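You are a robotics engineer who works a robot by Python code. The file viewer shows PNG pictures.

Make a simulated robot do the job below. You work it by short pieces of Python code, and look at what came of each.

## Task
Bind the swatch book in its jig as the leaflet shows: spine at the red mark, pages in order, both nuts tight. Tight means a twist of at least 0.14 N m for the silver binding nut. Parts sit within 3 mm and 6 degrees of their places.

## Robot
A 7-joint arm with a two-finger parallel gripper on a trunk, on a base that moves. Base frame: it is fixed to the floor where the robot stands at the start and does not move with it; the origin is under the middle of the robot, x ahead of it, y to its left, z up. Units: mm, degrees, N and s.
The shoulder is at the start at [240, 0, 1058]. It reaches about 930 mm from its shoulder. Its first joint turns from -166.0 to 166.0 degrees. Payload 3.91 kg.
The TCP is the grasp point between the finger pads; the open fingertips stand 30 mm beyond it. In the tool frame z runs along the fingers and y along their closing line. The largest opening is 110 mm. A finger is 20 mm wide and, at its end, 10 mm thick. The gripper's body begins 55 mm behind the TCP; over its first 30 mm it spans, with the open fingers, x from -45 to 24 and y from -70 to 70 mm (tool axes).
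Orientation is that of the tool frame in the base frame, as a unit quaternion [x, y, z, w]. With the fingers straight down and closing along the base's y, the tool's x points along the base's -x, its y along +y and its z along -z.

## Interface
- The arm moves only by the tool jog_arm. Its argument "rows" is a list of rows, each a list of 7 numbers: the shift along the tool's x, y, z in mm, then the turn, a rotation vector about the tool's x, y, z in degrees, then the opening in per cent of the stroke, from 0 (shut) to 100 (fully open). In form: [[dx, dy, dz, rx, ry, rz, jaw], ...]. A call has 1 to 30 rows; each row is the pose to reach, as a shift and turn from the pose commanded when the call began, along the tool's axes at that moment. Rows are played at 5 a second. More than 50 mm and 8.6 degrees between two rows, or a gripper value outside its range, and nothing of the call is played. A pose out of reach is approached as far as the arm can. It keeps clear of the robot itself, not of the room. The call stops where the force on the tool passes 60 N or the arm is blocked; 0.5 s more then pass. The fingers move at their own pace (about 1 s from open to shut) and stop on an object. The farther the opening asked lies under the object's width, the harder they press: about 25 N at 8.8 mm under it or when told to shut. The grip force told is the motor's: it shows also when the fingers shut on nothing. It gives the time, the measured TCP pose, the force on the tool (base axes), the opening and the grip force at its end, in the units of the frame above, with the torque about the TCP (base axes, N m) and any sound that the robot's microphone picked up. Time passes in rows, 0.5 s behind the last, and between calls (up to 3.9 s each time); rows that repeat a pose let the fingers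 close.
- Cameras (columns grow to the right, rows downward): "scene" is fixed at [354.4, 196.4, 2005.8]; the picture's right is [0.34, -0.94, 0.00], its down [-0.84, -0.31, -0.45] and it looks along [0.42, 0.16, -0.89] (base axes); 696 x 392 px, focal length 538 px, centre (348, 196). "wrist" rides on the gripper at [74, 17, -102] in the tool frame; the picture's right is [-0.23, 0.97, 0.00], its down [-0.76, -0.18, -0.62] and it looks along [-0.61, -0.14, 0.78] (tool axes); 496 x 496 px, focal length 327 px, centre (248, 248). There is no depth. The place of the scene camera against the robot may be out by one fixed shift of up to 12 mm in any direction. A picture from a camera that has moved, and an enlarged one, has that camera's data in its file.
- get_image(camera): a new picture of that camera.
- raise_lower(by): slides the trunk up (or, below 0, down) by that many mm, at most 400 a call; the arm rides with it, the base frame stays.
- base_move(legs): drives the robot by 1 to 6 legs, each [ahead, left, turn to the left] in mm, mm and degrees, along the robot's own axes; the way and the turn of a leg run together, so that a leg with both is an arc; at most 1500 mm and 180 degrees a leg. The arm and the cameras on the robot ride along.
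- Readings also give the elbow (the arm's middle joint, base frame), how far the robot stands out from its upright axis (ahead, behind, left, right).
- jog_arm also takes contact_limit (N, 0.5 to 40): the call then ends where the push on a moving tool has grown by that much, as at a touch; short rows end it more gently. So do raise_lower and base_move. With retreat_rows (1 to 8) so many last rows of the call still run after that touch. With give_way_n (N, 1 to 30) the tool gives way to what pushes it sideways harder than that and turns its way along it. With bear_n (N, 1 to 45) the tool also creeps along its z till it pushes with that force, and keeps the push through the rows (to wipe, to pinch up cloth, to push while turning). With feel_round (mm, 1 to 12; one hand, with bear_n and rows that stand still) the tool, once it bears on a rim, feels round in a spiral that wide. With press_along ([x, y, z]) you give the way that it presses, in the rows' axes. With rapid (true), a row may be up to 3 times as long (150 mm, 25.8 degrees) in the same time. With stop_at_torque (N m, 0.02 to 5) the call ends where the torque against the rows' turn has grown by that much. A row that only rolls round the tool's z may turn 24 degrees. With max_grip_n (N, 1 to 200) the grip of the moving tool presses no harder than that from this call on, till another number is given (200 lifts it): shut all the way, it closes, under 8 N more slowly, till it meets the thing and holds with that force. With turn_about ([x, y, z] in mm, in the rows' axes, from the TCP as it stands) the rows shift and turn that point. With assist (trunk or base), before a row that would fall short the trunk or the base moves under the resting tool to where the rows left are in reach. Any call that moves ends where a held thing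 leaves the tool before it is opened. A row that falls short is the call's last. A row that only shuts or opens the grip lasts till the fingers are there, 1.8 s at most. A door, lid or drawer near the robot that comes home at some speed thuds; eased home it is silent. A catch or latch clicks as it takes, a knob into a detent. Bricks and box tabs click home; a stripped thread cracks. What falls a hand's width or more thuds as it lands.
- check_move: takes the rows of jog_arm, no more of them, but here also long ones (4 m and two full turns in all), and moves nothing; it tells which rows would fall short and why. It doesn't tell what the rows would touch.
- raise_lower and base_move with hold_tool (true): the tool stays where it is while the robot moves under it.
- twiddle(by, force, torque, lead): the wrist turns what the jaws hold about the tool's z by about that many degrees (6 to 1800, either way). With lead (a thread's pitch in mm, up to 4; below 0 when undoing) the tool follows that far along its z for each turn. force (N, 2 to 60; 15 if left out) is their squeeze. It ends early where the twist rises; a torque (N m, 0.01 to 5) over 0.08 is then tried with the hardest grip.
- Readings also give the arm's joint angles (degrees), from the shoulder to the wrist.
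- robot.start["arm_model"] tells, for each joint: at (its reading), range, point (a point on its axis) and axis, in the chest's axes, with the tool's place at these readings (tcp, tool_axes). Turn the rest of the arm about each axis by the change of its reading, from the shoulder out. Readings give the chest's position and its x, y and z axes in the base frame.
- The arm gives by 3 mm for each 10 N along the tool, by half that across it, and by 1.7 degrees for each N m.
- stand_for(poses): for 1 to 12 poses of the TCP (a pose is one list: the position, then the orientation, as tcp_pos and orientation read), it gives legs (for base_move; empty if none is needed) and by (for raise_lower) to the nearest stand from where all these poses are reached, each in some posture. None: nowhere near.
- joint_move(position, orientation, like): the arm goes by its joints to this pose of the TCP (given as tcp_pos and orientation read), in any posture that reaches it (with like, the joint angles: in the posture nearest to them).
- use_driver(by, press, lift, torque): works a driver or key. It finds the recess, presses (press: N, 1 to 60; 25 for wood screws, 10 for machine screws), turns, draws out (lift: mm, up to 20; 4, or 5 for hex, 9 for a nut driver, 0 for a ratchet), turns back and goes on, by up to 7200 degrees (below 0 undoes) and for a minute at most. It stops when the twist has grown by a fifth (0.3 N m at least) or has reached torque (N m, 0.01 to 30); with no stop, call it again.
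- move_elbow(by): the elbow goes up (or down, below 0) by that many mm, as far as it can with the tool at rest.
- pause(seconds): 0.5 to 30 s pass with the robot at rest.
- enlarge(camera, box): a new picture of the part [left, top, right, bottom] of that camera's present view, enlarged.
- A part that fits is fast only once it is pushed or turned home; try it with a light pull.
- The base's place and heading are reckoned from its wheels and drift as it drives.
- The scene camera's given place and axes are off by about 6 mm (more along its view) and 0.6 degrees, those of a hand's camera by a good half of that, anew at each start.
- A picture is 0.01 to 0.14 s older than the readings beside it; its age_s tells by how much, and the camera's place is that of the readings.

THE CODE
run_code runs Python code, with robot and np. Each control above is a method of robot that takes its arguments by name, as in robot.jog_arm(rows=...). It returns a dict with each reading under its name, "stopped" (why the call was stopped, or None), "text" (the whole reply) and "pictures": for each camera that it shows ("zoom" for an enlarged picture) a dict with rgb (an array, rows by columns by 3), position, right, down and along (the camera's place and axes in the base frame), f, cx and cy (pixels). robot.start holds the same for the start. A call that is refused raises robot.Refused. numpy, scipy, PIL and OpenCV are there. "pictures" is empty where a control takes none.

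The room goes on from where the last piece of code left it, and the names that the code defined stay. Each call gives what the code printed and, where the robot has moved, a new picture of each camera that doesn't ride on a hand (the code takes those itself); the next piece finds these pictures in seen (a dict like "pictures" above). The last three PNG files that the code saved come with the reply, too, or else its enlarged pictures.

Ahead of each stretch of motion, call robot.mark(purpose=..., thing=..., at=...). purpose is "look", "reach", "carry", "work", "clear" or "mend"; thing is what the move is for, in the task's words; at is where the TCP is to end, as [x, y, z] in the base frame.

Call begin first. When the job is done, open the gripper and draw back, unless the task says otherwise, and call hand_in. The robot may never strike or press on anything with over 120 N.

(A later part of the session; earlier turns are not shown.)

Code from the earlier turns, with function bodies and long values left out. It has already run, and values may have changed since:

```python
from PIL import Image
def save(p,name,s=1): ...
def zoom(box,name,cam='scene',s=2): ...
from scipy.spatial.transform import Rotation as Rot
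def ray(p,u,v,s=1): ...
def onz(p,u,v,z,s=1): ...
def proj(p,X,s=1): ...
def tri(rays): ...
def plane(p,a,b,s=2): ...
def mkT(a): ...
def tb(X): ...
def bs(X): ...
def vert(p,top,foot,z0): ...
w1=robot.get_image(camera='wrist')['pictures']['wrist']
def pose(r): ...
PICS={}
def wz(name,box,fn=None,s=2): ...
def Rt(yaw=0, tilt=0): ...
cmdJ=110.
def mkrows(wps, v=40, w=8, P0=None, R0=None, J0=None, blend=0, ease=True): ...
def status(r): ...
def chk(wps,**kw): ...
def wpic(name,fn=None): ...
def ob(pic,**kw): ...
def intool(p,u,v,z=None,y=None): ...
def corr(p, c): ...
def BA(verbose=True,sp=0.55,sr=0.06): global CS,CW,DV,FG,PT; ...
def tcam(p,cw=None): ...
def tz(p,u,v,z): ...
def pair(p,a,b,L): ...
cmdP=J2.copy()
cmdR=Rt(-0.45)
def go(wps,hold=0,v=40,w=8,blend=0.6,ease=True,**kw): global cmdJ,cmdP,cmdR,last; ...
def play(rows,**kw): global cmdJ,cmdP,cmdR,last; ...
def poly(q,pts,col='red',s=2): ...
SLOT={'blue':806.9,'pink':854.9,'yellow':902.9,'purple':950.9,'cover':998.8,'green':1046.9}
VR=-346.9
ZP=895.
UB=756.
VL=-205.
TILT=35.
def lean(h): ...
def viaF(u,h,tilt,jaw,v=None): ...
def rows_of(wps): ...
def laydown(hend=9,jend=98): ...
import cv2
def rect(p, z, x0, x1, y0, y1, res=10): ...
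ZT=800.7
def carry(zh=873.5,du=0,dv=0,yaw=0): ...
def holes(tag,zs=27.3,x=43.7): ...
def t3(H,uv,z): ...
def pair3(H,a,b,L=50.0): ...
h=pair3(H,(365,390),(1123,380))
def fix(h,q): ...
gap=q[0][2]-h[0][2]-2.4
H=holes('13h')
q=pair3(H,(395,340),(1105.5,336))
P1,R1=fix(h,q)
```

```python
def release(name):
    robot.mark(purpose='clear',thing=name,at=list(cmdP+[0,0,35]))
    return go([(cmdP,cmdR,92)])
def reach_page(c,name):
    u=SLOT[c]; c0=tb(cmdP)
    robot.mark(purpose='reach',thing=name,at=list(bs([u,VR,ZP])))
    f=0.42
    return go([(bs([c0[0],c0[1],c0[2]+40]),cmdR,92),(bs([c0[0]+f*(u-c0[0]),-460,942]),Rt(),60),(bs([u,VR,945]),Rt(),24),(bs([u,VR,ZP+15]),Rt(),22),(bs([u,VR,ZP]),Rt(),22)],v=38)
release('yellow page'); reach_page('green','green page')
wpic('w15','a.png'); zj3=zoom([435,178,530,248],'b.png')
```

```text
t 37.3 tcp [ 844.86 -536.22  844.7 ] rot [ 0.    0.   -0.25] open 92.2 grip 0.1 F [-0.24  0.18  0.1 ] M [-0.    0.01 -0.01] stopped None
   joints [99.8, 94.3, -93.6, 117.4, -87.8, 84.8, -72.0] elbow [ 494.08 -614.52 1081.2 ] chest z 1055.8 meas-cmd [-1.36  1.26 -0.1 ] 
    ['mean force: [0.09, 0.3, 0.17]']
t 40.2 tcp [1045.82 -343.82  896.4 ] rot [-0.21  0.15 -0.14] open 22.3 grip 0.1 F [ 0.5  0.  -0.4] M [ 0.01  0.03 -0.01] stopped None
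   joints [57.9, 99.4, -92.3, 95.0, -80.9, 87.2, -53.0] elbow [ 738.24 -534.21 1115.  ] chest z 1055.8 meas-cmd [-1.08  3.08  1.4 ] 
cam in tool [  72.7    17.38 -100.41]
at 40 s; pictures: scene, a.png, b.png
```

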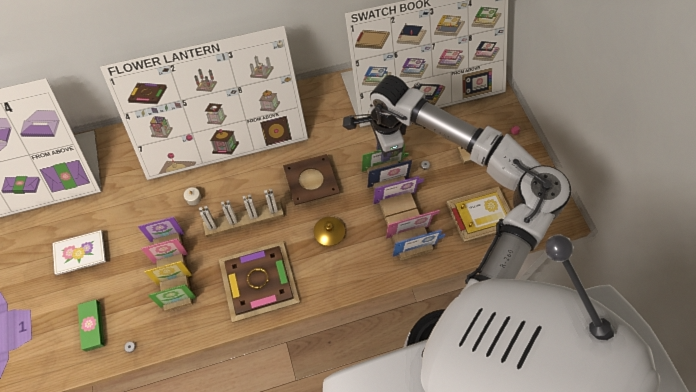

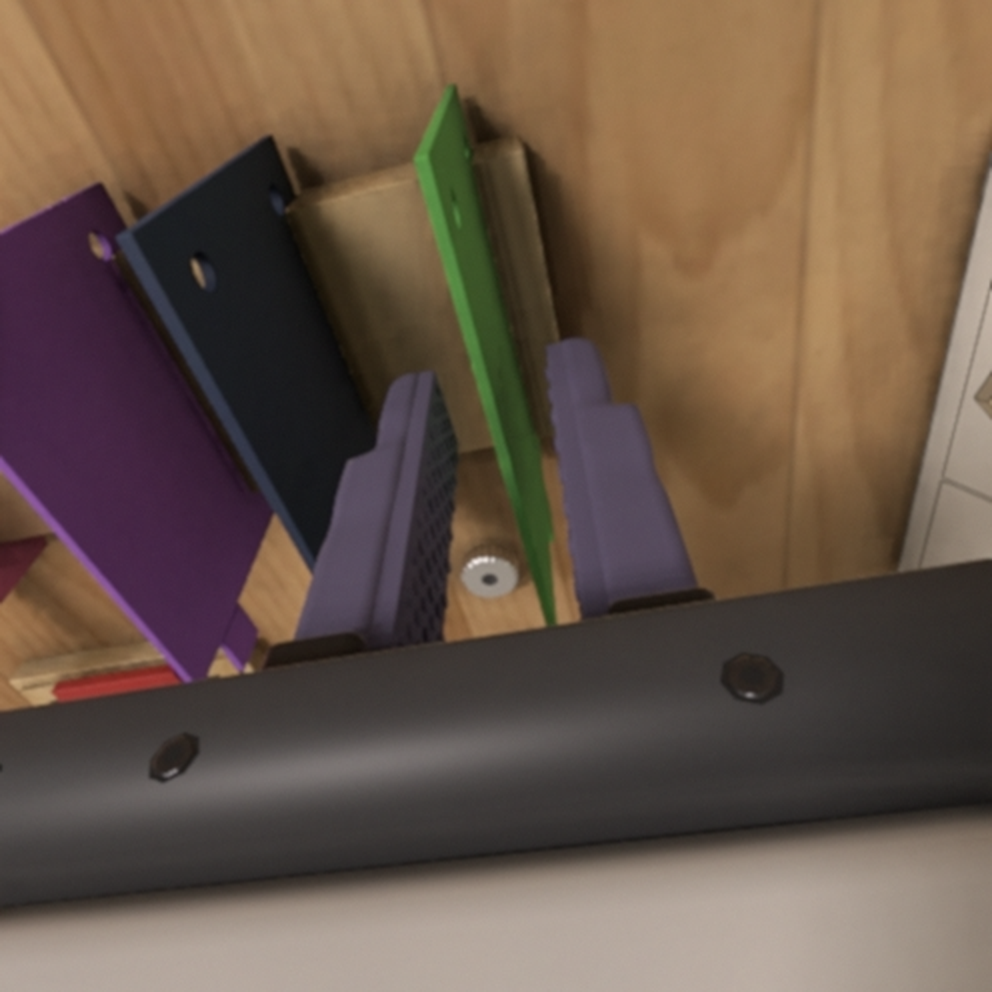

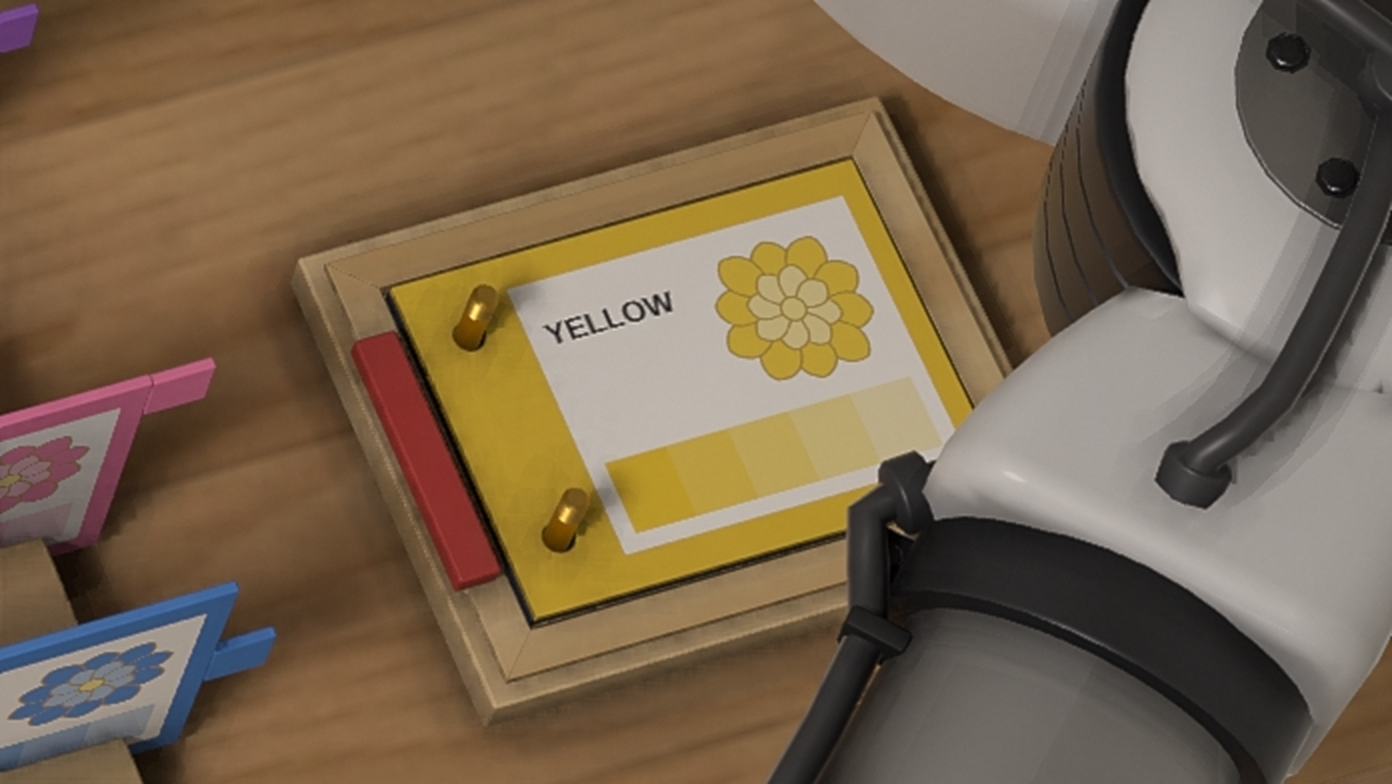

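```python
wz('15nut',[205,250,285,330],'c.png')
def to_lean(c,name):
    u=SLOT[c]
    go([(cmdP,cmdR,0)],max_grip_n=20)
    robot.mark(purpose='carry',thing=name,at=list(lean(0)))
    go([(bs([u,VR,ZP+100]),Rt(),0),(bs([UB+70,VL-5,ZP+88]),Rt(0,22),0),(lean(6.5),Rt(0,TILT),0)])
    go([(lean(-3),Rt(0,TILT),0)],v=2.5,ease=False,contact_limit=2.5)
to_lean('green','green page')
wpic('w16','a.png')
```

```text
t 41.2 tcp [1045.82 -343.82  896.6 ] rot [-0.21  0.15  0.01] open 1.5 grip 24.9 F [-0.22  0.54 -1.1 ] M [0.01 0.01 0.  ] stopped None
   joints [57.9, 99.4, -92.2, 95.0, -80.9, 87.2, -53.0] elbow [ 737.32 -533.77 1111.4 ] chest z 1055.8 meas-cmd [-1.08  3.08  1.6 ] 
    ['mean force: [-0.17, -0.06, -0.23]']
t 44.2 tcp [ 806.94 -204.49  880.3 ] rot [-0.16 34.97  0.31] open 1.4 grip 24.7 F [ 0.23  0.82 -0.8 ] M [0.01 0.   0.01] stopped None
   joints [54.0, 99.0, -96.5, 122.3, -53.6, 94.2, -24.3] elbow [ 758.24 -518.28 1106.2 ] chest z 1055.8 meas-cmd [ 0.    0.51 -0.34] 
t 45.6 tcp [ 806.5  -204.42  874.  ] rot [-0.06 35.04  0.41] open 1.4 grip 24.8 F [0.36 0.48 0.  ] M [-0.03  0.04 -0.01] stopped stopped in row 4: the force on the tool changed by as much as was asked; the commanded pose now lies on the row's line, as far along as the tool got
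   joints [53.9, 98.7, -97.0, 122.3, -54.3, 93.8, -24.4] elbow [ 757.7 -517.5 1108.9] chest z 1055.8 meas-cmd [-0.44  0.58  0.  ] 
cam in tool [  73.86   17.45 -102.76]
at 46 s; pictures: scene, c.png, a.png
```

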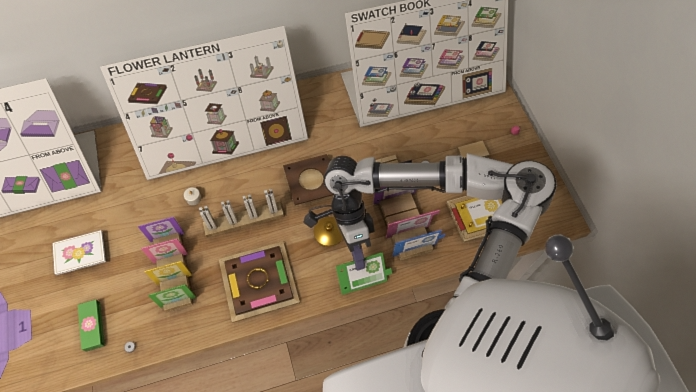

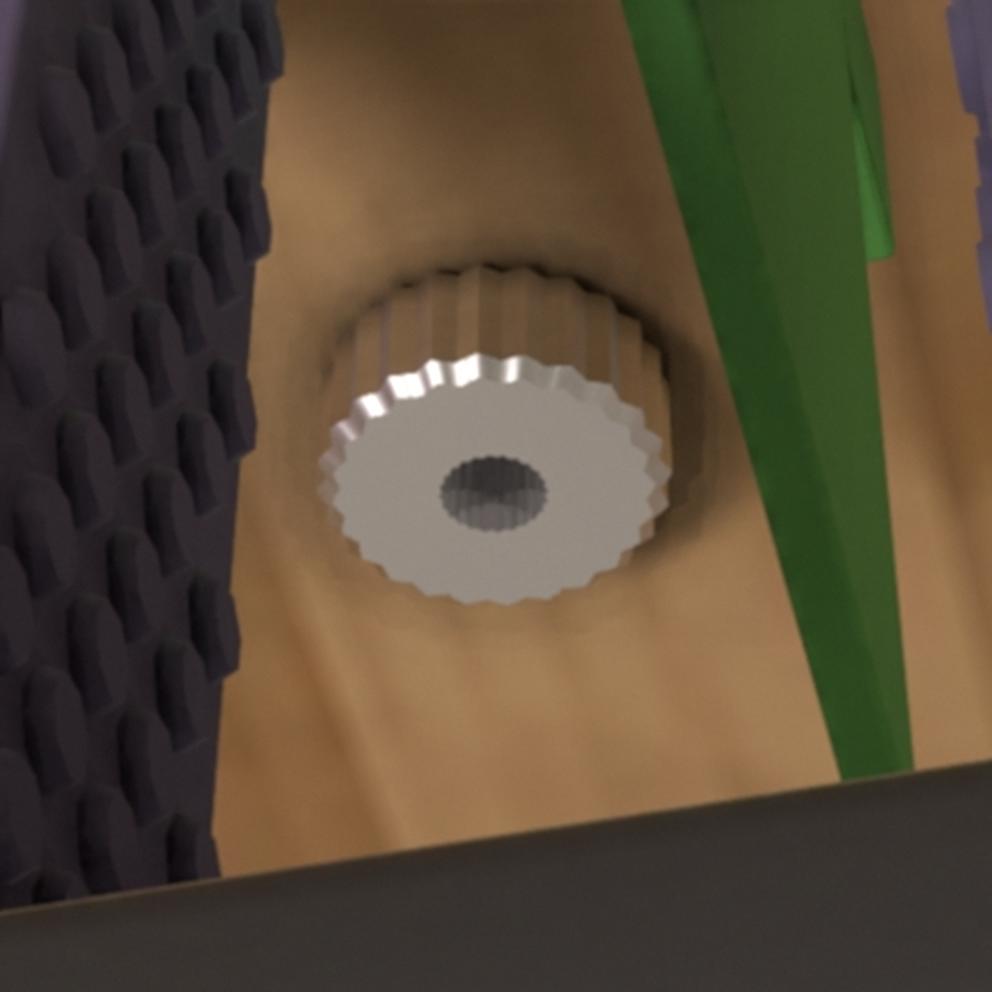

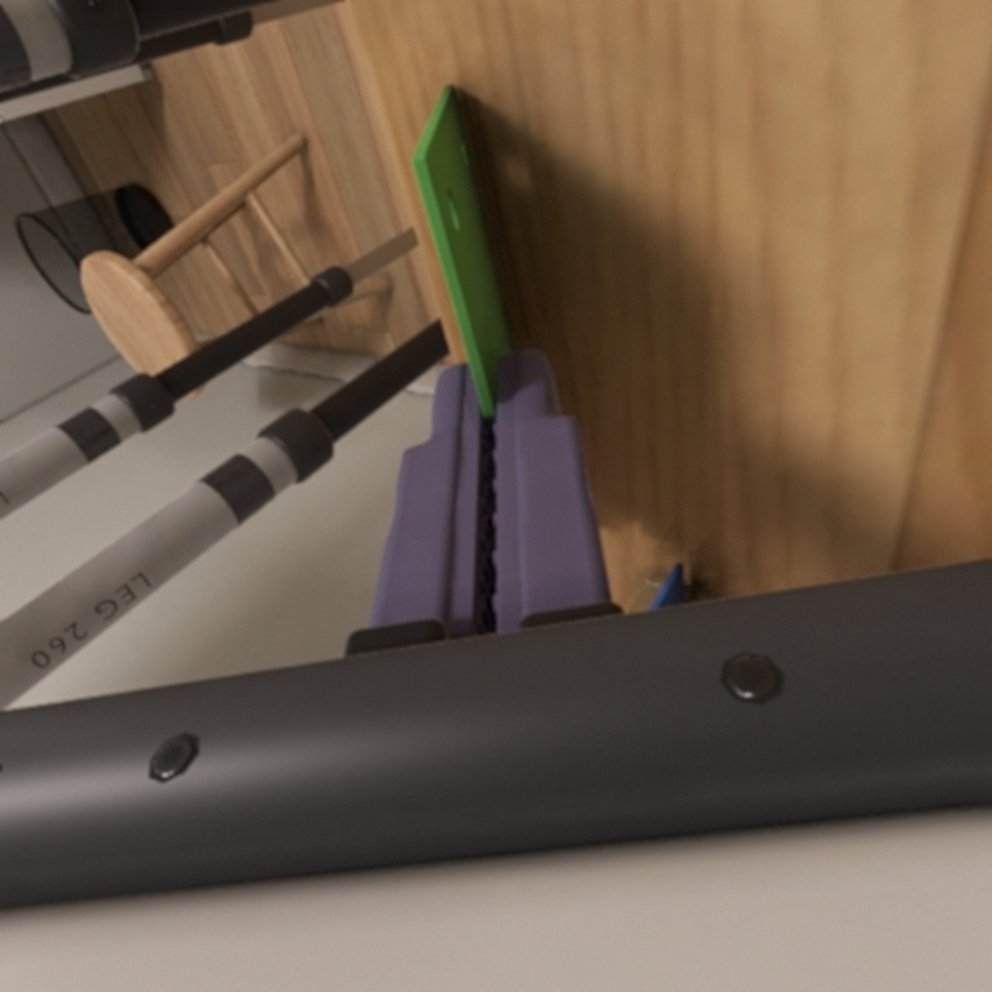

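```python
def flat(name):
    w=laydown(hend=7,jend=97)
    robot.mark(purpose='work',thing=name+' (lay it flat to take it by its edges)',at=list(w[-1][0]))
    return play(rows_of(w))
flat('green page'); wpic('w17','a.png')
```

```text
t 49.6 tcp [ 793.65 -203.12  837.1 ] rot [ 0.1  -0.2   0.01] open 97.1 grip 0.0 F [-1.28 -0.05 -0.8 ] M [ 0.01  0.01 -0.01] stopped None
   joints [62.1, 103.4, -97.0, 145.6, -88.3, 75.0, -7.1] elbow [ 715.24 -545.29 1133.8 ] chest z 1055.8 meas-cmd [-2.35  1.88 -0.6 ] 
cam in tool [  73.47   17.67 -102.71]
at 50 s; pictures: scene, a.png
```

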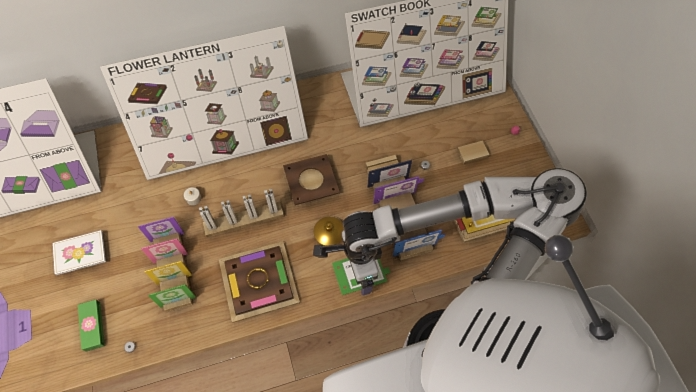

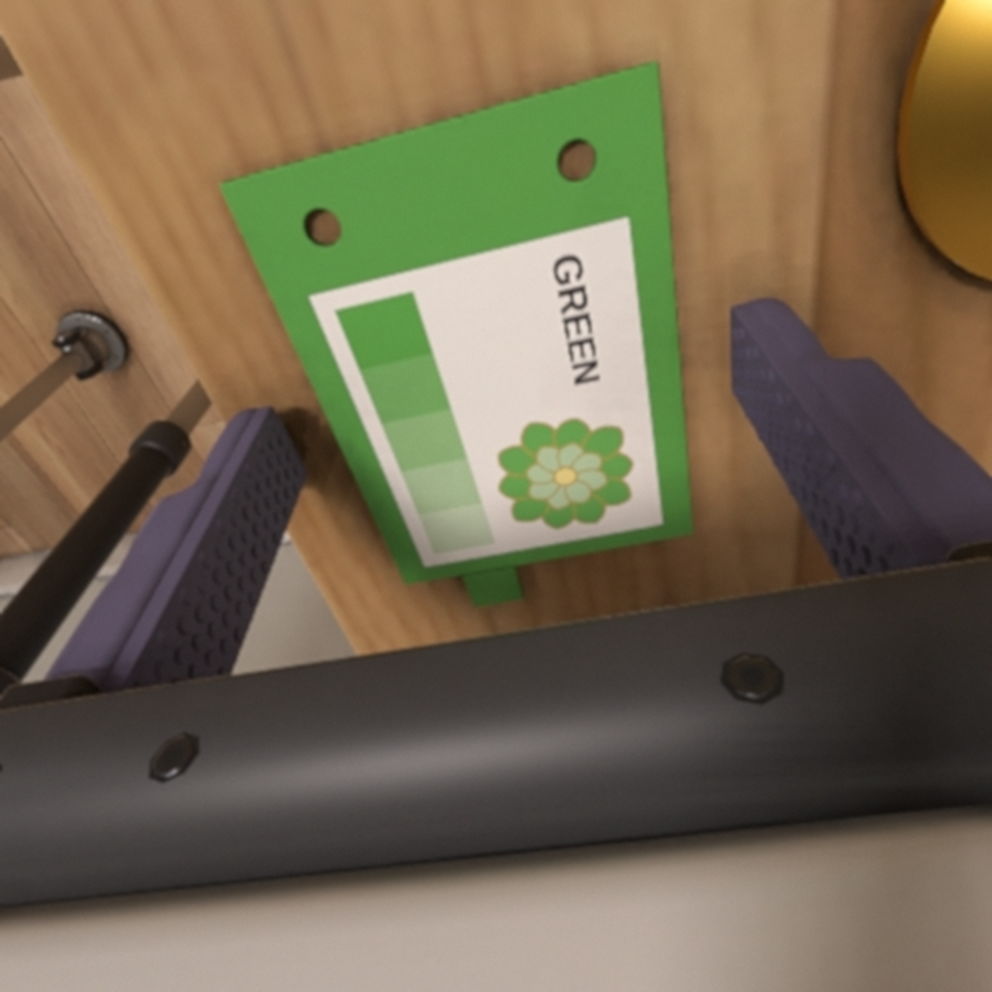

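```python
def take(name,hn,hf,p):
    h=pair(p,hn,hf,50.0); print('holes',h)
    assert abs(h[0][1])<4 and abs(h[1])<2.5 and 30<h[0][2]<40
    P=cmdP+cmdR@np.array([0,h[0][1],0]); c=tb(P)
    robot.mark(purpose='reach',thing=name,at=list(bs([c[0],c[1],ZT+30])))
    go([(bs([c[0],c[1],ZT+34]),Rt(),93),(bs([c[0],c[1],ZT+26.5]),Rt(),92)],v=2.5,ease=False,blend=0,contact_limit=2.5)
    go([(cmdP,cmdR,60)],max_grip_n=15)
take('green page',(322.5,227),(576.5,160),PICS['w17'])
wpic('w18','a.png'); H=holes('18h')
```

```text
holes (array([41.97, -0.99, 35.96]), np.float64(-0.6420110120370145))
t 51.3 tcp [ 794.06 -204.92  830.2 ] rot [ 0.1  -0.2   0.01] open 92.9 grip 0.0 F [-0.68 -0.24  1.  ] M [0.01 0.   0.03] stopped stopped in row 5: the force on the tool changed by as much as was asked; the commanded pose now lies on the row's line, as far along as the tool got
   joints [61.8, 102.9, -98.7, 145.6, -89.9, 74.5, -6.8] elbow [ 716.   -546.11 1128.1 ] chest z 1055.8 meas-cmd [-0.96  0.08  0.  ] 
t 52.3 tcp [ 794.06 -204.92  830.1 ] rot [ 0.1  -0.2   0.01] open 81.3 grip 14.2 F [-0.49  0.86 -0.6 ] M [-0.01  0.02 -0.01] stopped None
   joints [61.8, 102.9, -98.7, 145.6, -89.9, 74.5, -6.8] elbow [ 716.   -546.11 1128.1 ] chest z 1055.8 meas-cmd [-0.96  0.08 -0.1 ] 
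    ['mean force: [0.19, -0.06, 0.06]']
cam in tool [  72.97   18.17 -100.9 ]
at 52 s; pictures: scene, a.png, h.png
```

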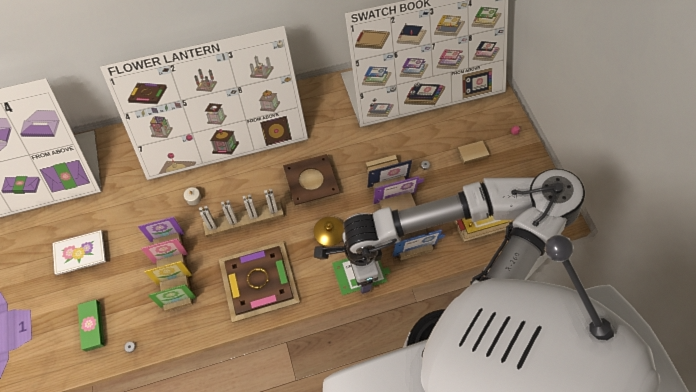

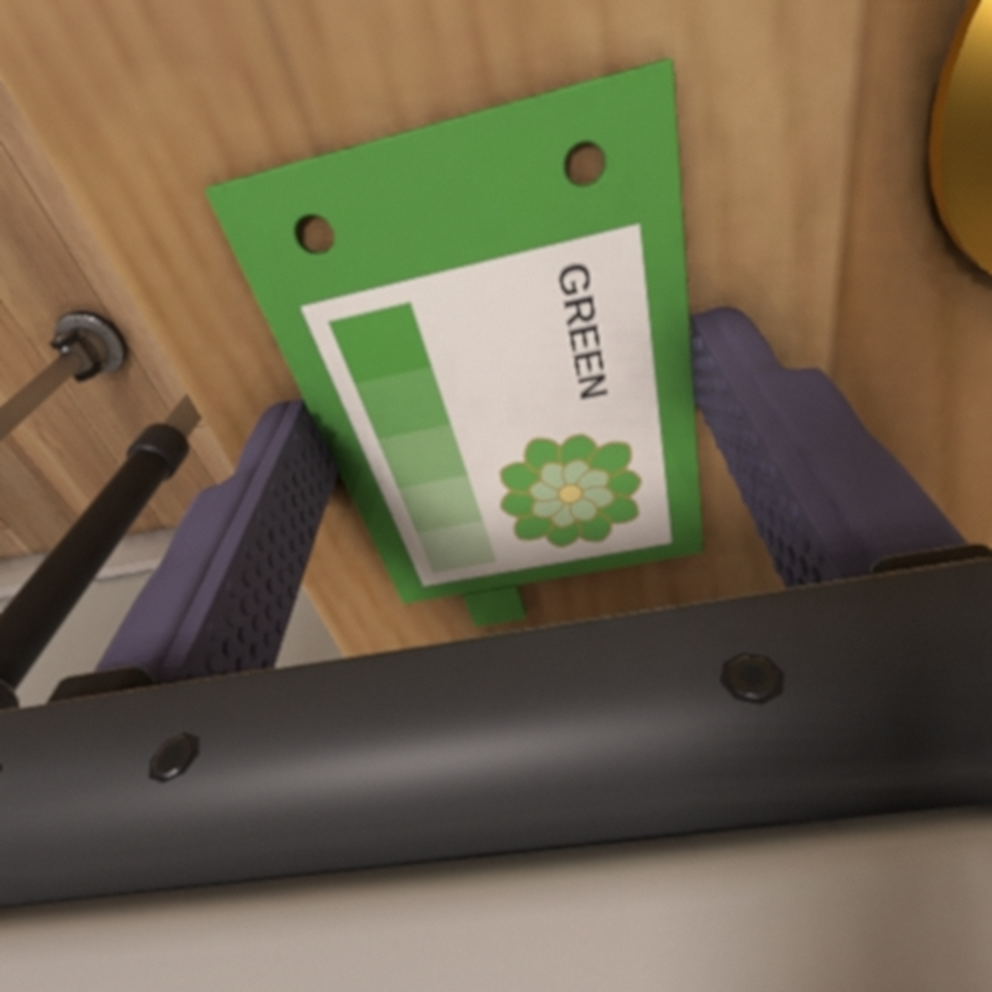

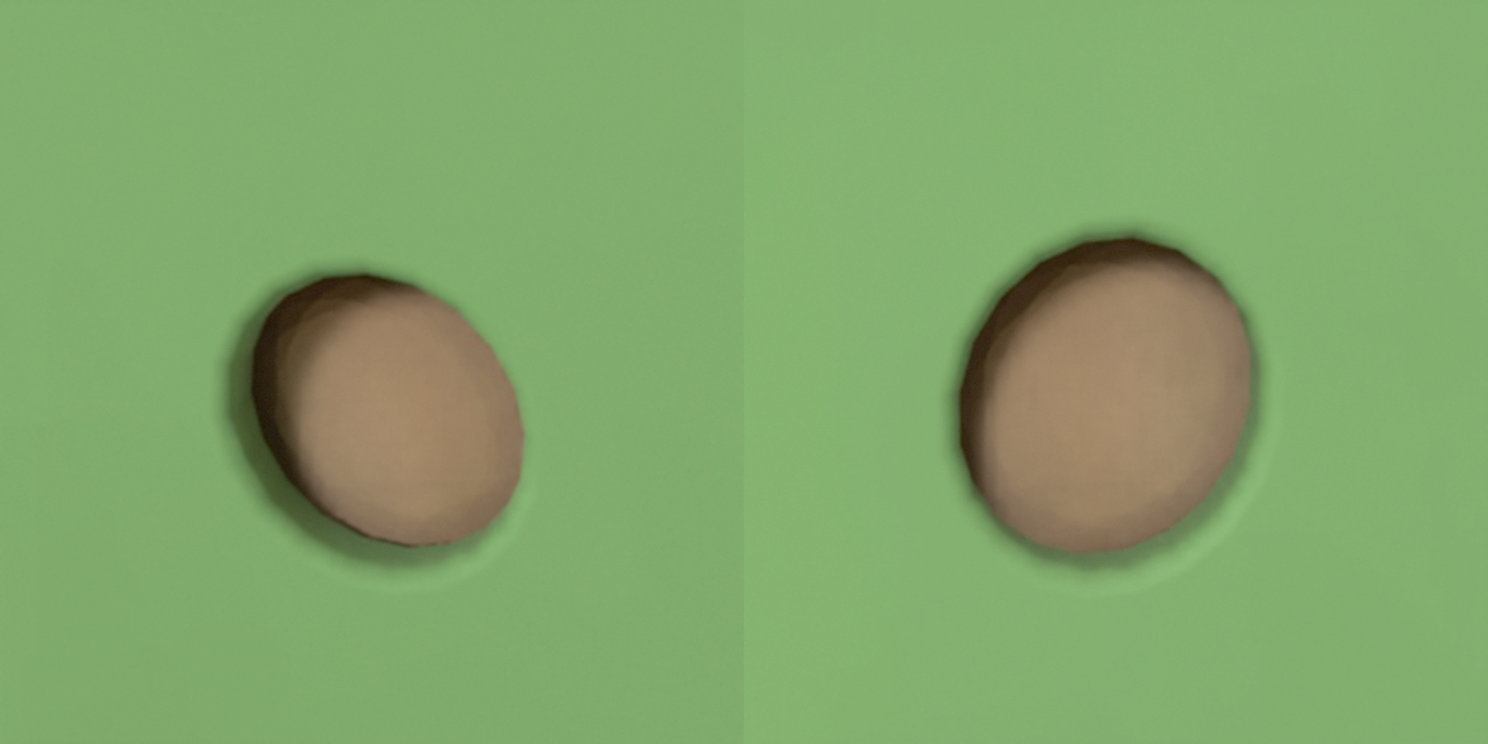

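```python
hy=pair3(H,(378.5,370),(1110.5,362)); print('yellow ref',hy, np.degrees(Rot.from_matrix(R1@Rt().T).as_rotvec()))
POSTC=P1+R1@np.array([hy[0][0],hy[0][1],0]); POSTR=R1@Rot.from_euler('z',hy[1],degrees=True).as_matrix(); print(tb(POSTC))
def carry2(name,h,zh=872.):
    R=POSTR@Rot.from_euler('z',-h[1],degrees=True).as_matrix(); P=POSTC-R@np.array([h[0][0],h[0][1],0]); P[2]=zh
    c=tb(cmdP); e=tb(P)
    robot.mark(purpose='carry',thing=name,at=[P[0],P[1],852])
    return go([(bs([c[0],c[1],938]),Rt(),cmdJ),(bs([e[0]-8,e[1]+45,938]),R,cmdJ),(P+[0,0,22],R,cmdJ),(P,R,cmdJ)],v=38)
h=pair3(H,(388,410),(1105.5,395)); print(h)
carry2('green page',h); H=holes('19h')
```

```text
yellow ref (array([43.69,  0.02, 28.24]), np.float64(-0.22975793799434863)) [-0.    0.   -0.35]
[ 846.51 -493.79  869.39]
(array([42.85, -0.18, 28.4 ]), np.float64(-0.5524507750969178))
t 55.6 tcp [ 844.61 -537.4   871.7 ] rot [-0.05  0.1  -0.5 ] open 81.3 grip 14.0 F [-0.48 -0.14 -1.  ] M [ 0.02 -0.02  0.02] stopped None
   joints [100.0, 94.0, -89.2, 117.5, -86.3, 88.9, -71.7] elbow [ 492.2  -611.52 1083.8 ] chest z 1055.8 meas-cmd [-1.57 -0.76 -0.3 ]
at 56 s; pictures: scene, h.png
```

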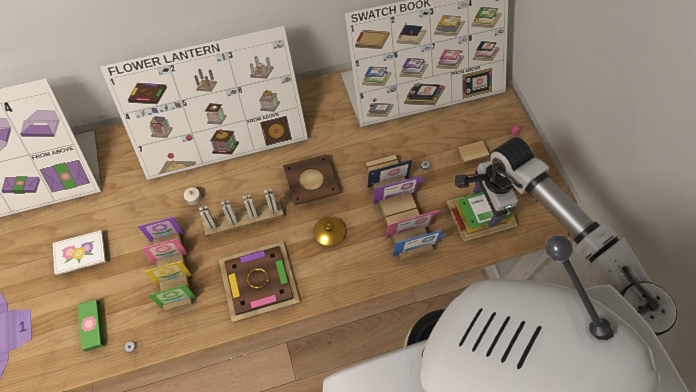

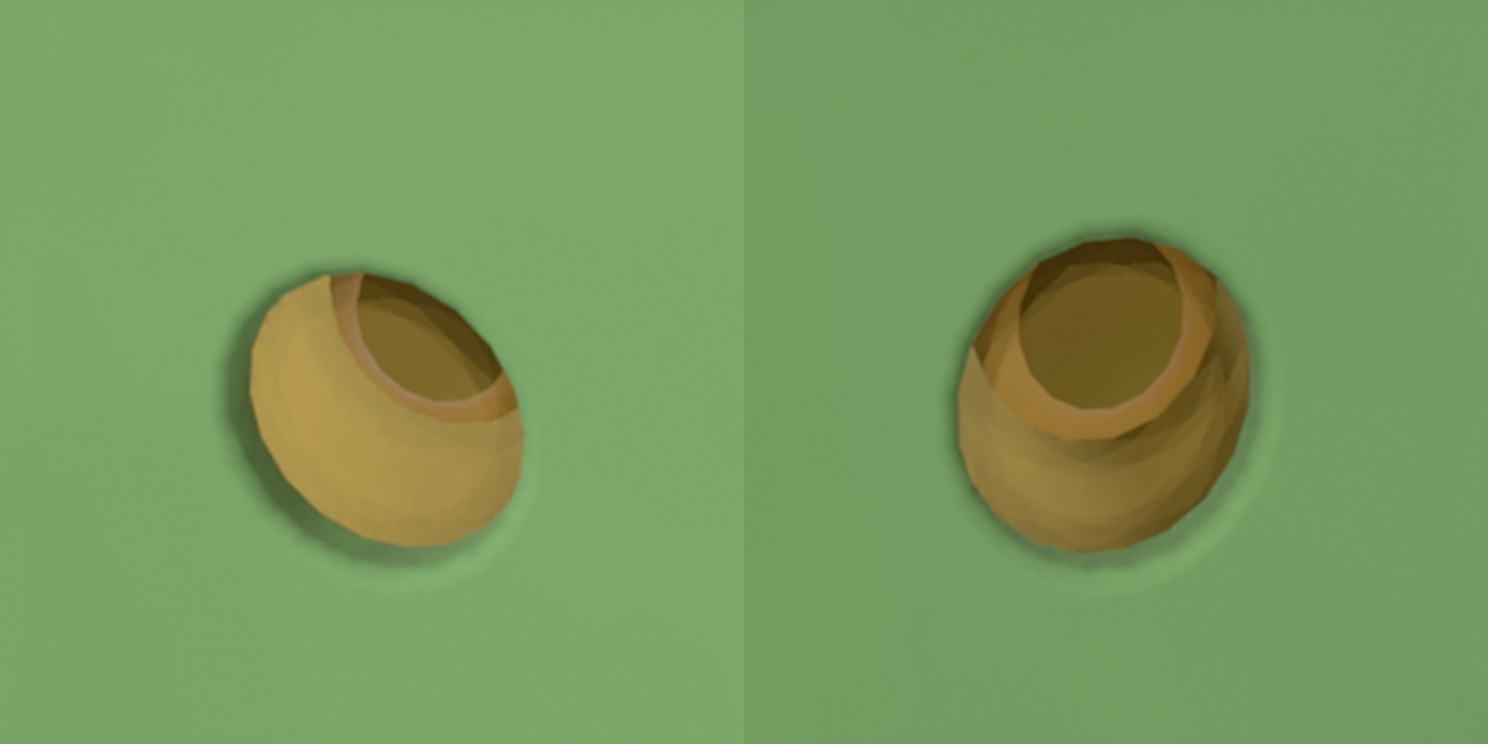

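```python
def thread(h,q,zend):
    print('posts',q); P1,R1=fix(h,q); gap=q[0][2]-h[0][2]-1.2; print('gap',gap,'post in cmd frame',tb(P1+R1@np.array([h[0][0],h[0][1],0])))
    assert np.linalg.norm(P1-cmdP)<2
    z=P1[2]; zs=[z-min(1.0,gap*.4),z-gap,z-gap-3]
    while zs[-1]>zend+4: zs.append(zs[-1]-4)
    zs.append(zend-1); zs.append(zend-3.5)
    return play(rows_of([(np.array([P1[0],P1[1],zz]),R1,cmdJ) for zz in zs]),contact_limit=2.5)
q=pair3(H,(435,321),(1101.5,319)); thread(h,q,848.2); wpic('w20','a.png')
```

```text
posts (array([43.51,  0.32, 33.1 ]), np.float64(-0.4423677545238237))
shift tool [0.66 0.41 0.  ] turn 0.11008302057309405
gap 3.5035281488976606 post in cmd frame [ 847.01 -493.13  872.  ]
t 58.1 tcp [ 846.21 -535.23  847.3 ] rot [ 0.   0.  -0.5] open 81.3 grip 14.0 F [-0.48 -0.64  0.4 ] M [ 0.02 -0.02 -0.01] stopped stopped in row 9: the force on the tool changed by as much as was asked; the commanded pose now lies on the row's line, as far along as the tool got
   joints [99.8, 92.4, -92.0, 117.7, -88.9, 87.1, -71.4] elbow [ 493.73 -612.65 1071.1 ] chest z 1055.8 meas-cmd [-0.39  0.75  0.  ] 
cam in tool [  75.63   17.37 -101.7 ]
at 58 s; pictures: scene, a.png
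```

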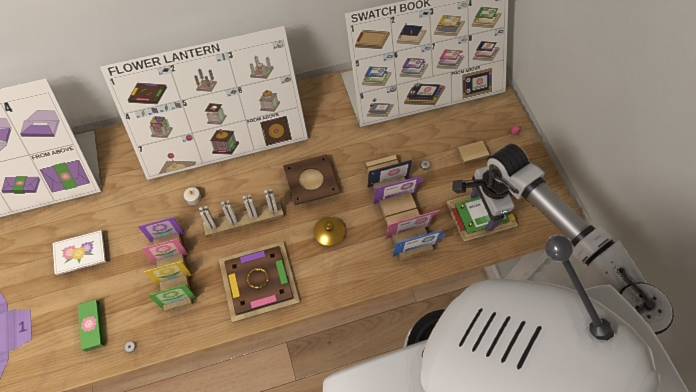

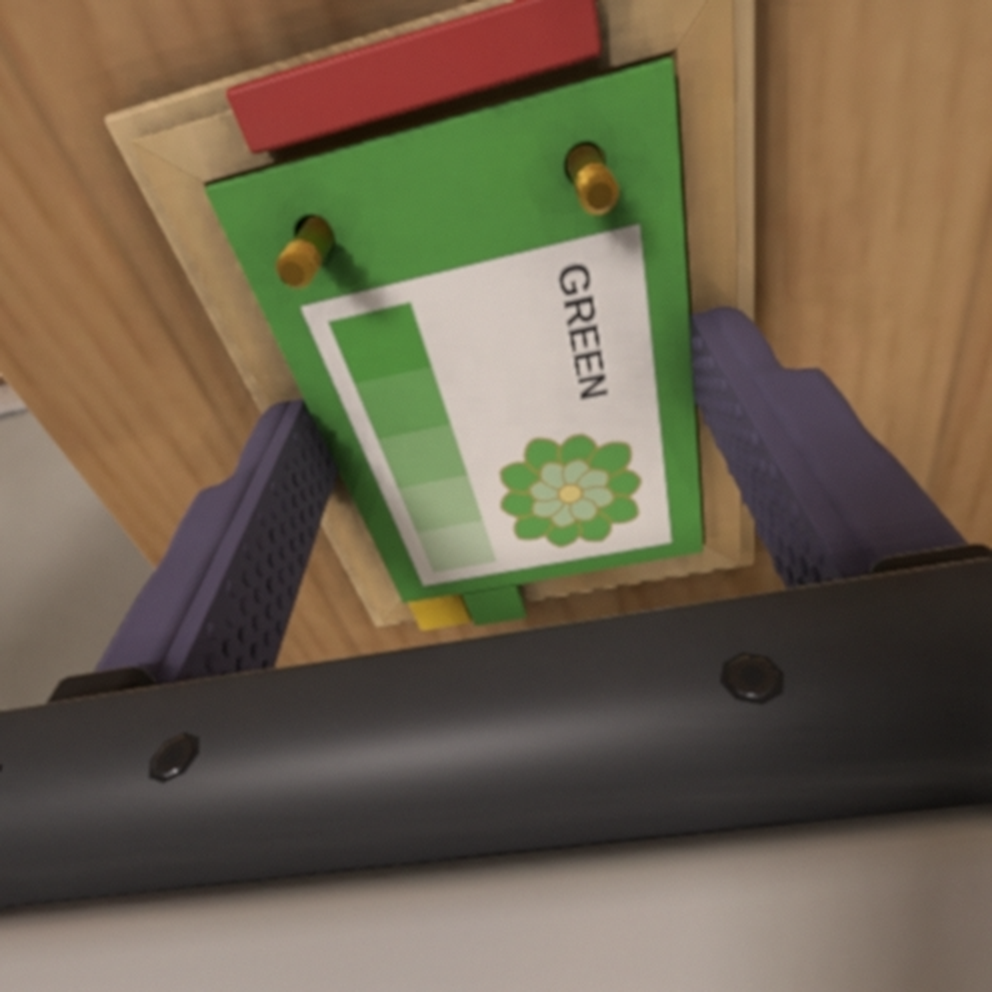

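```python
POSTC=bs([846.8,-493.45,869])
release('green page'); reach_page('blue','blue page')
wpic('w21','a.png')
```

```text
t 59.1 tcp [ 846.21 -535.23  847.2 ] rot [-0.05  0.1  -0.5 ] open 92.2 grip 0.1 F [0.73 0.82 0.2 ] M [ 0.03 -0.02  0.02] stopped None
   joints [99.8, 92.4, -92.0, 117.7, -88.9, 87.1, -71.4] elbow [ 493.73 -612.65 1071.1 ] chest z 1055.8 meas-cmd [-0.39  0.75 -0.1 ] 
    ['mean force: [0.24, -0.04, 0.17]']
t 61.4 tcp [ 806.37 -346.14  894.4 ] rot [-0.1   0.2   0.11] open 38.2 grip 0.0 F [ 0.8  -0.59 -0.7 ] M [-0.01  0.05 -0.05] stopped None
   joints [89.7, 100.2, -84.9, 141.0, -79.6, 85.3, -38.2] elbow [ 557.11 -603.32 1123.5 ] chest z 1055.8 meas-cmd [-0.53  0.76 -0.6 ] 
cam in tool [  74.34   17.88 -102.  ]
at 62 s; pictures: scene, a.png
```

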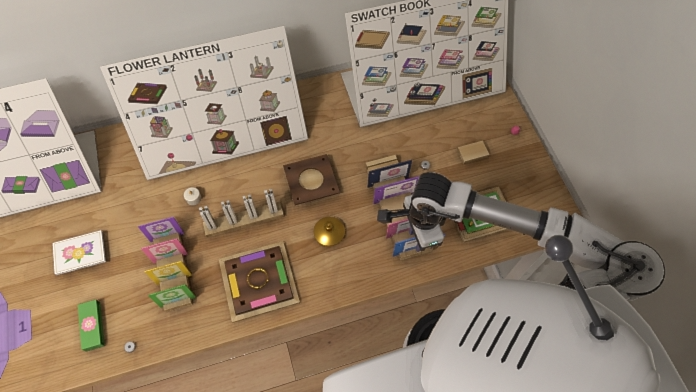

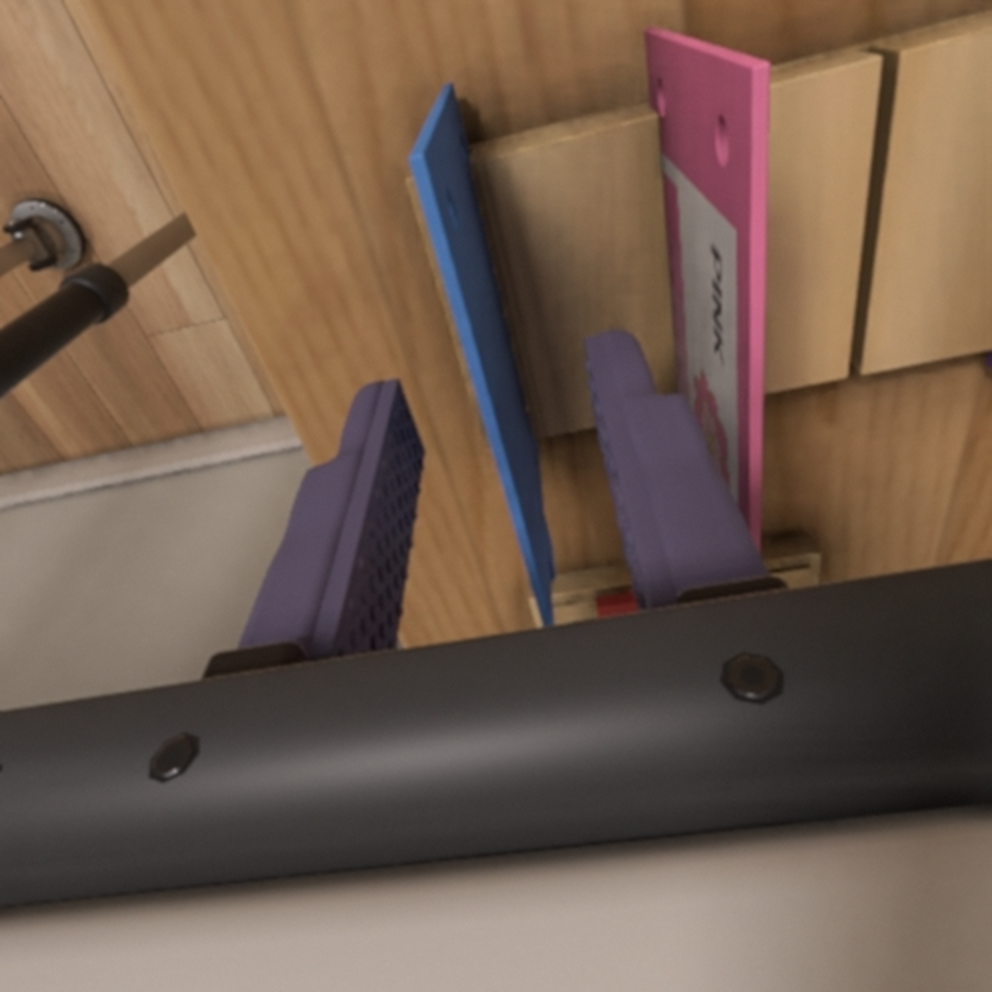

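```python
print('pink corner',tb(onz(corr(PICS['w21'],CW),753,68,887,2)))
def to_lean(c,name,lift=100,mid=88):
    u=SLOT[c]
    go([(cmdP,cmdR,0)],max_grip_n=20)
    robot.mark(purpose='carry',thing=name,at=list(lean(0)))
    go([(bs([u,VR,ZP+lift]),Rt(),0),(bs([min(UB+70,u+8),VL-5,ZP+mid]),Rt(0,24),0),(lean(6),Rt(0,TILT),0)])
    go([(lean(-3),Rt(0,TILT),0)],v=2.5,ease=False,contact_limit=2.5)
to_lean('blue','blue page',52,42)
wpic('w22','a.png')
```

```text
pink corner [ 853.66 -292.    887.  ]
t 62.6 tcp [ 806.45 -346.2   894.5 ] rot [-0.1   0.2   0.11] open 1.8 grip 25.1 F [-0.28 -0.04  0.6 ] M [-0.   -0.04  0.02] stopped None
   joints [89.7, 100.3, -84.9, 141.0, -79.6, 85.3, -38.2] elbow [ 557.11 -603.32 1123.5 ] chest z 1055.8 meas-cmd [-0.45  0.7  -0.5 ] 
    ['mean force: [-0.02, -0.16, 0.3]']
t 64.7 tcp [ 805.39 -203.22  879.3 ] rot [ 0.1  34.97  0.31] open 1.1 grip 24.8 F [ 0.64  0.02 -0.2 ] M [-0.01 -0.01 -0.02] stopped None
   joints [54.0, 100.1, -97.0, 122.5, -53.0, 92.9, -24.9] elbow [ 756.64 -518.09 1114.2 ] chest z 1055.8 meas-cmd [-1.54  1.78 -0.84] 
t 66.2 tcp [ 805.55 -203.34  873.6 ] rot [-0.06 35.04  0.41] open 1.1 grip 24.6 F [1.16 0.39 0.  ] M [-0.06  0.04  0.02] stopped stopped in row 4: the force on the tool changed by as much as was asked; the commanded pose now lies on the row's line, as far along as the tool got
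   joints [53.8, 99.7, -97.7, 122.2, -53.7, 92.8, -25.1] elbow [ 759.81 -519.69 1112.  ] chest z 1055.8 meas-cmd [-1.38  1.66  0.  ] 
cam in tool [  73.68   17.41 -102.36]
at 66 s; pictures: scene, a.png
```

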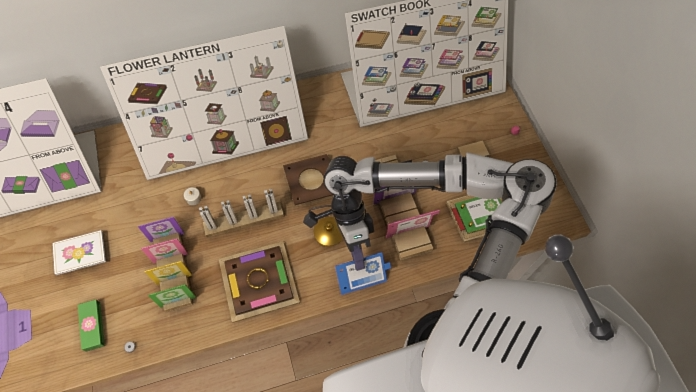

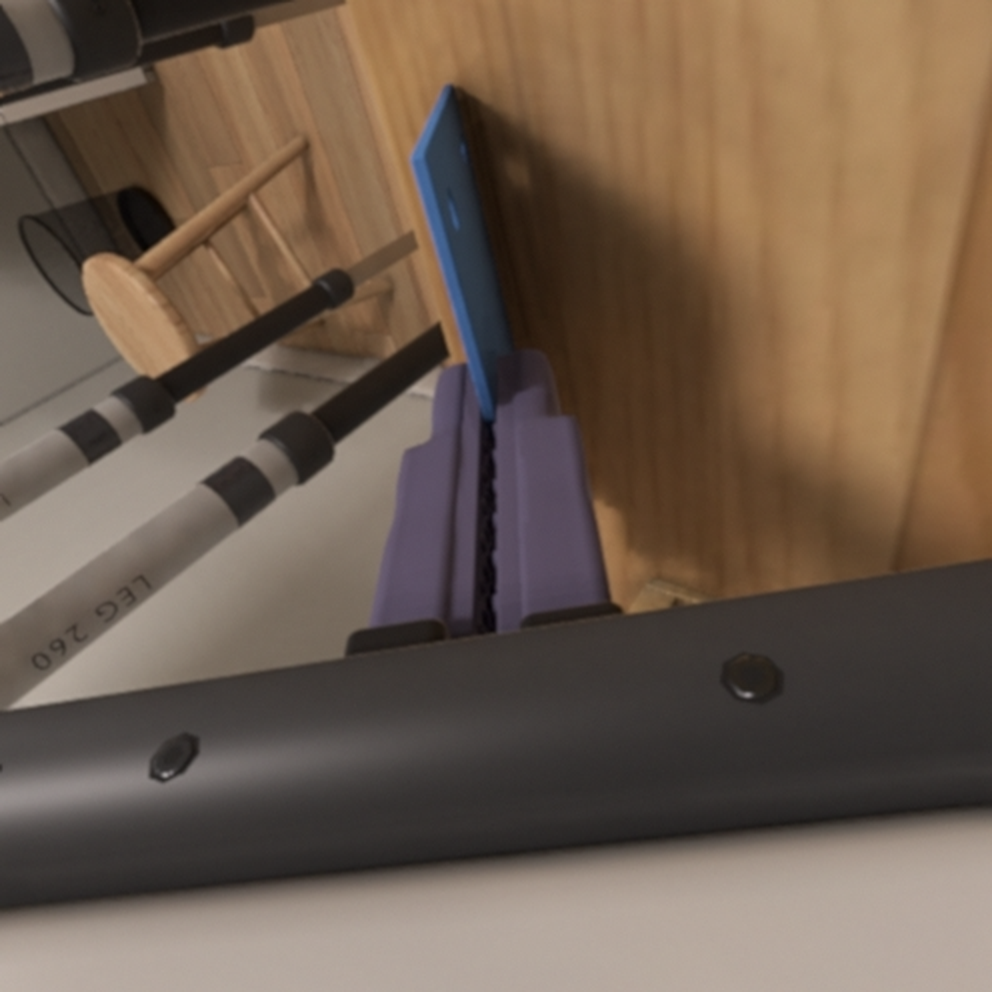

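```python
flat('blue page'); wpic('w23','a.png')
```

```text
t 70.2 tcp [ 794.17 -203.26  837.7 ] rot [-0.1  -0.05  0.42] open 97.1 grip 0.1 F [-0.68 -0.24  0.2 ] M [-0.02  0.04  0.  ] stopped None
   joints [61.7, 104.9, -97.7, 145.4, -87.7, 73.6, -7.6] elbow [ 713.3  -542.37 1143.4 ] chest z 1055.8 meas-cmd [-1.83  1.74  0.  ] 
cam in tool [  73.44   18.14 -101.82]
at 70 s; pictures: scene, a.png
```

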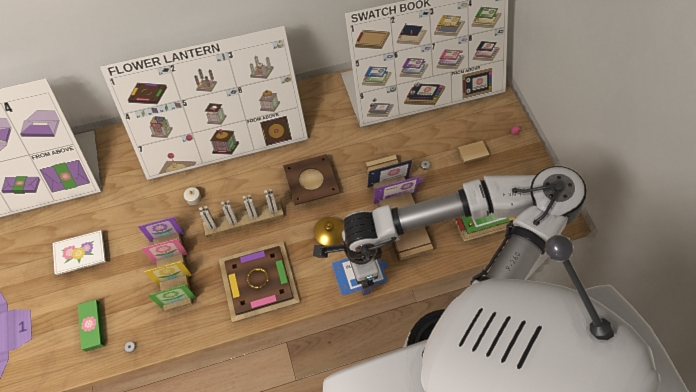

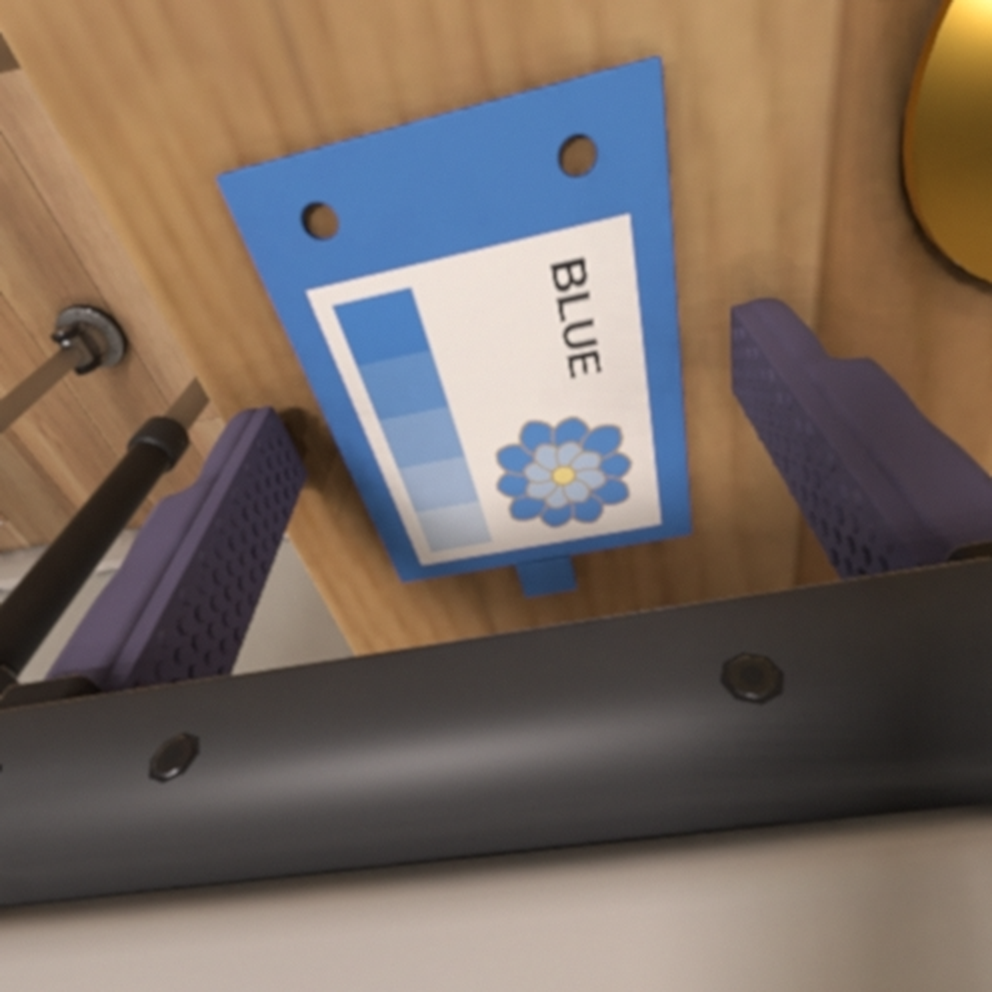

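```python
def autoholes(H):
    out=[]
    for i,p in enumerate(H):
        im=cv2.GaussianBlur(p['rgb'].astype('f4'),(0,0),1.5)+3; ch=im/im.sum(-1,keepdims=True)
        ref=np.median(np.concatenate([ch[:20].reshape(-1,3),ch[-20:].reshape(-1,3)]),0)
        d=np.linalg.norm(ch-ref,axis=-1); ctr=np.median(d[235:285,230:270])
        n,lab,st,ce=cv2.connectedComponentsWithStats((d>ctr*0.5).astype('uint8')); k=1+np.argmax(st[1:,4]); x,y,w_,h_,_=st[k]
        out.append(((x+w_/2)*1.5+744*i,(y+h_/2)*1.5)); print('hole',out[-1],w_*1.5,h_*1.5)
    return pair3(H,*out)
take('blue page',(320.5,221),(577.5,155),PICS['w23'])
H=holes('24h'); h=autoholes(H); print(h)
```

```text
holes (array([43.06, -0.73, 35.31]), np.float64(-0.23392752715519455))
t 71.8 tcp [ 794.86 -205.01  829.9 ] rot [ 0.05 -0.1   0.27] open 93.1 grip 0.1 F [-0.34 -0.12  0.8 ] M [-0.    0.01  0.  ] stopped stopped in row 5: the force on the tool changed by as much as was asked; the commanded pose now lies on the row's line, as far along as the tool got
   joints [61.4, 104.3, -99.2, 145.3, -89.2, 73.1, -7.2] elbow [ 715.13 -538.87 1141.5 ] chest z 1055.8 meas-cmd [-0.41 -0.01  0.  ] 
t 73.0 tcp [ 794.94 -205.07  829.9 ] rot [ 0.05 -0.1   0.27] open 81.2 grip 13.0 F [0.68 0.74 0.9 ] M [ 0.02 -0.01 -0.02] stopped None
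   joints [61.3, 104.3, -99.2, 145.3, -89.2, 73.1, -7.3] elbow [ 715.13 -538.87 1141.5 ] chest z 1055.8 meas-cmd [-0.33 -0.07  0.  ] 
    ['mean force: [0.1, -0.02, 0.14]']
hole (np.float64(392.25), np.float64(390.75)) 271.5 271.5
hole (np.float64(1119.0), np.float64(391.5)) 291.0 315.0
(array([43.07,  0.13, 28.32]), np.float64(-0.08795801777426837))
at 73 s; pictures: scene, h.png
```

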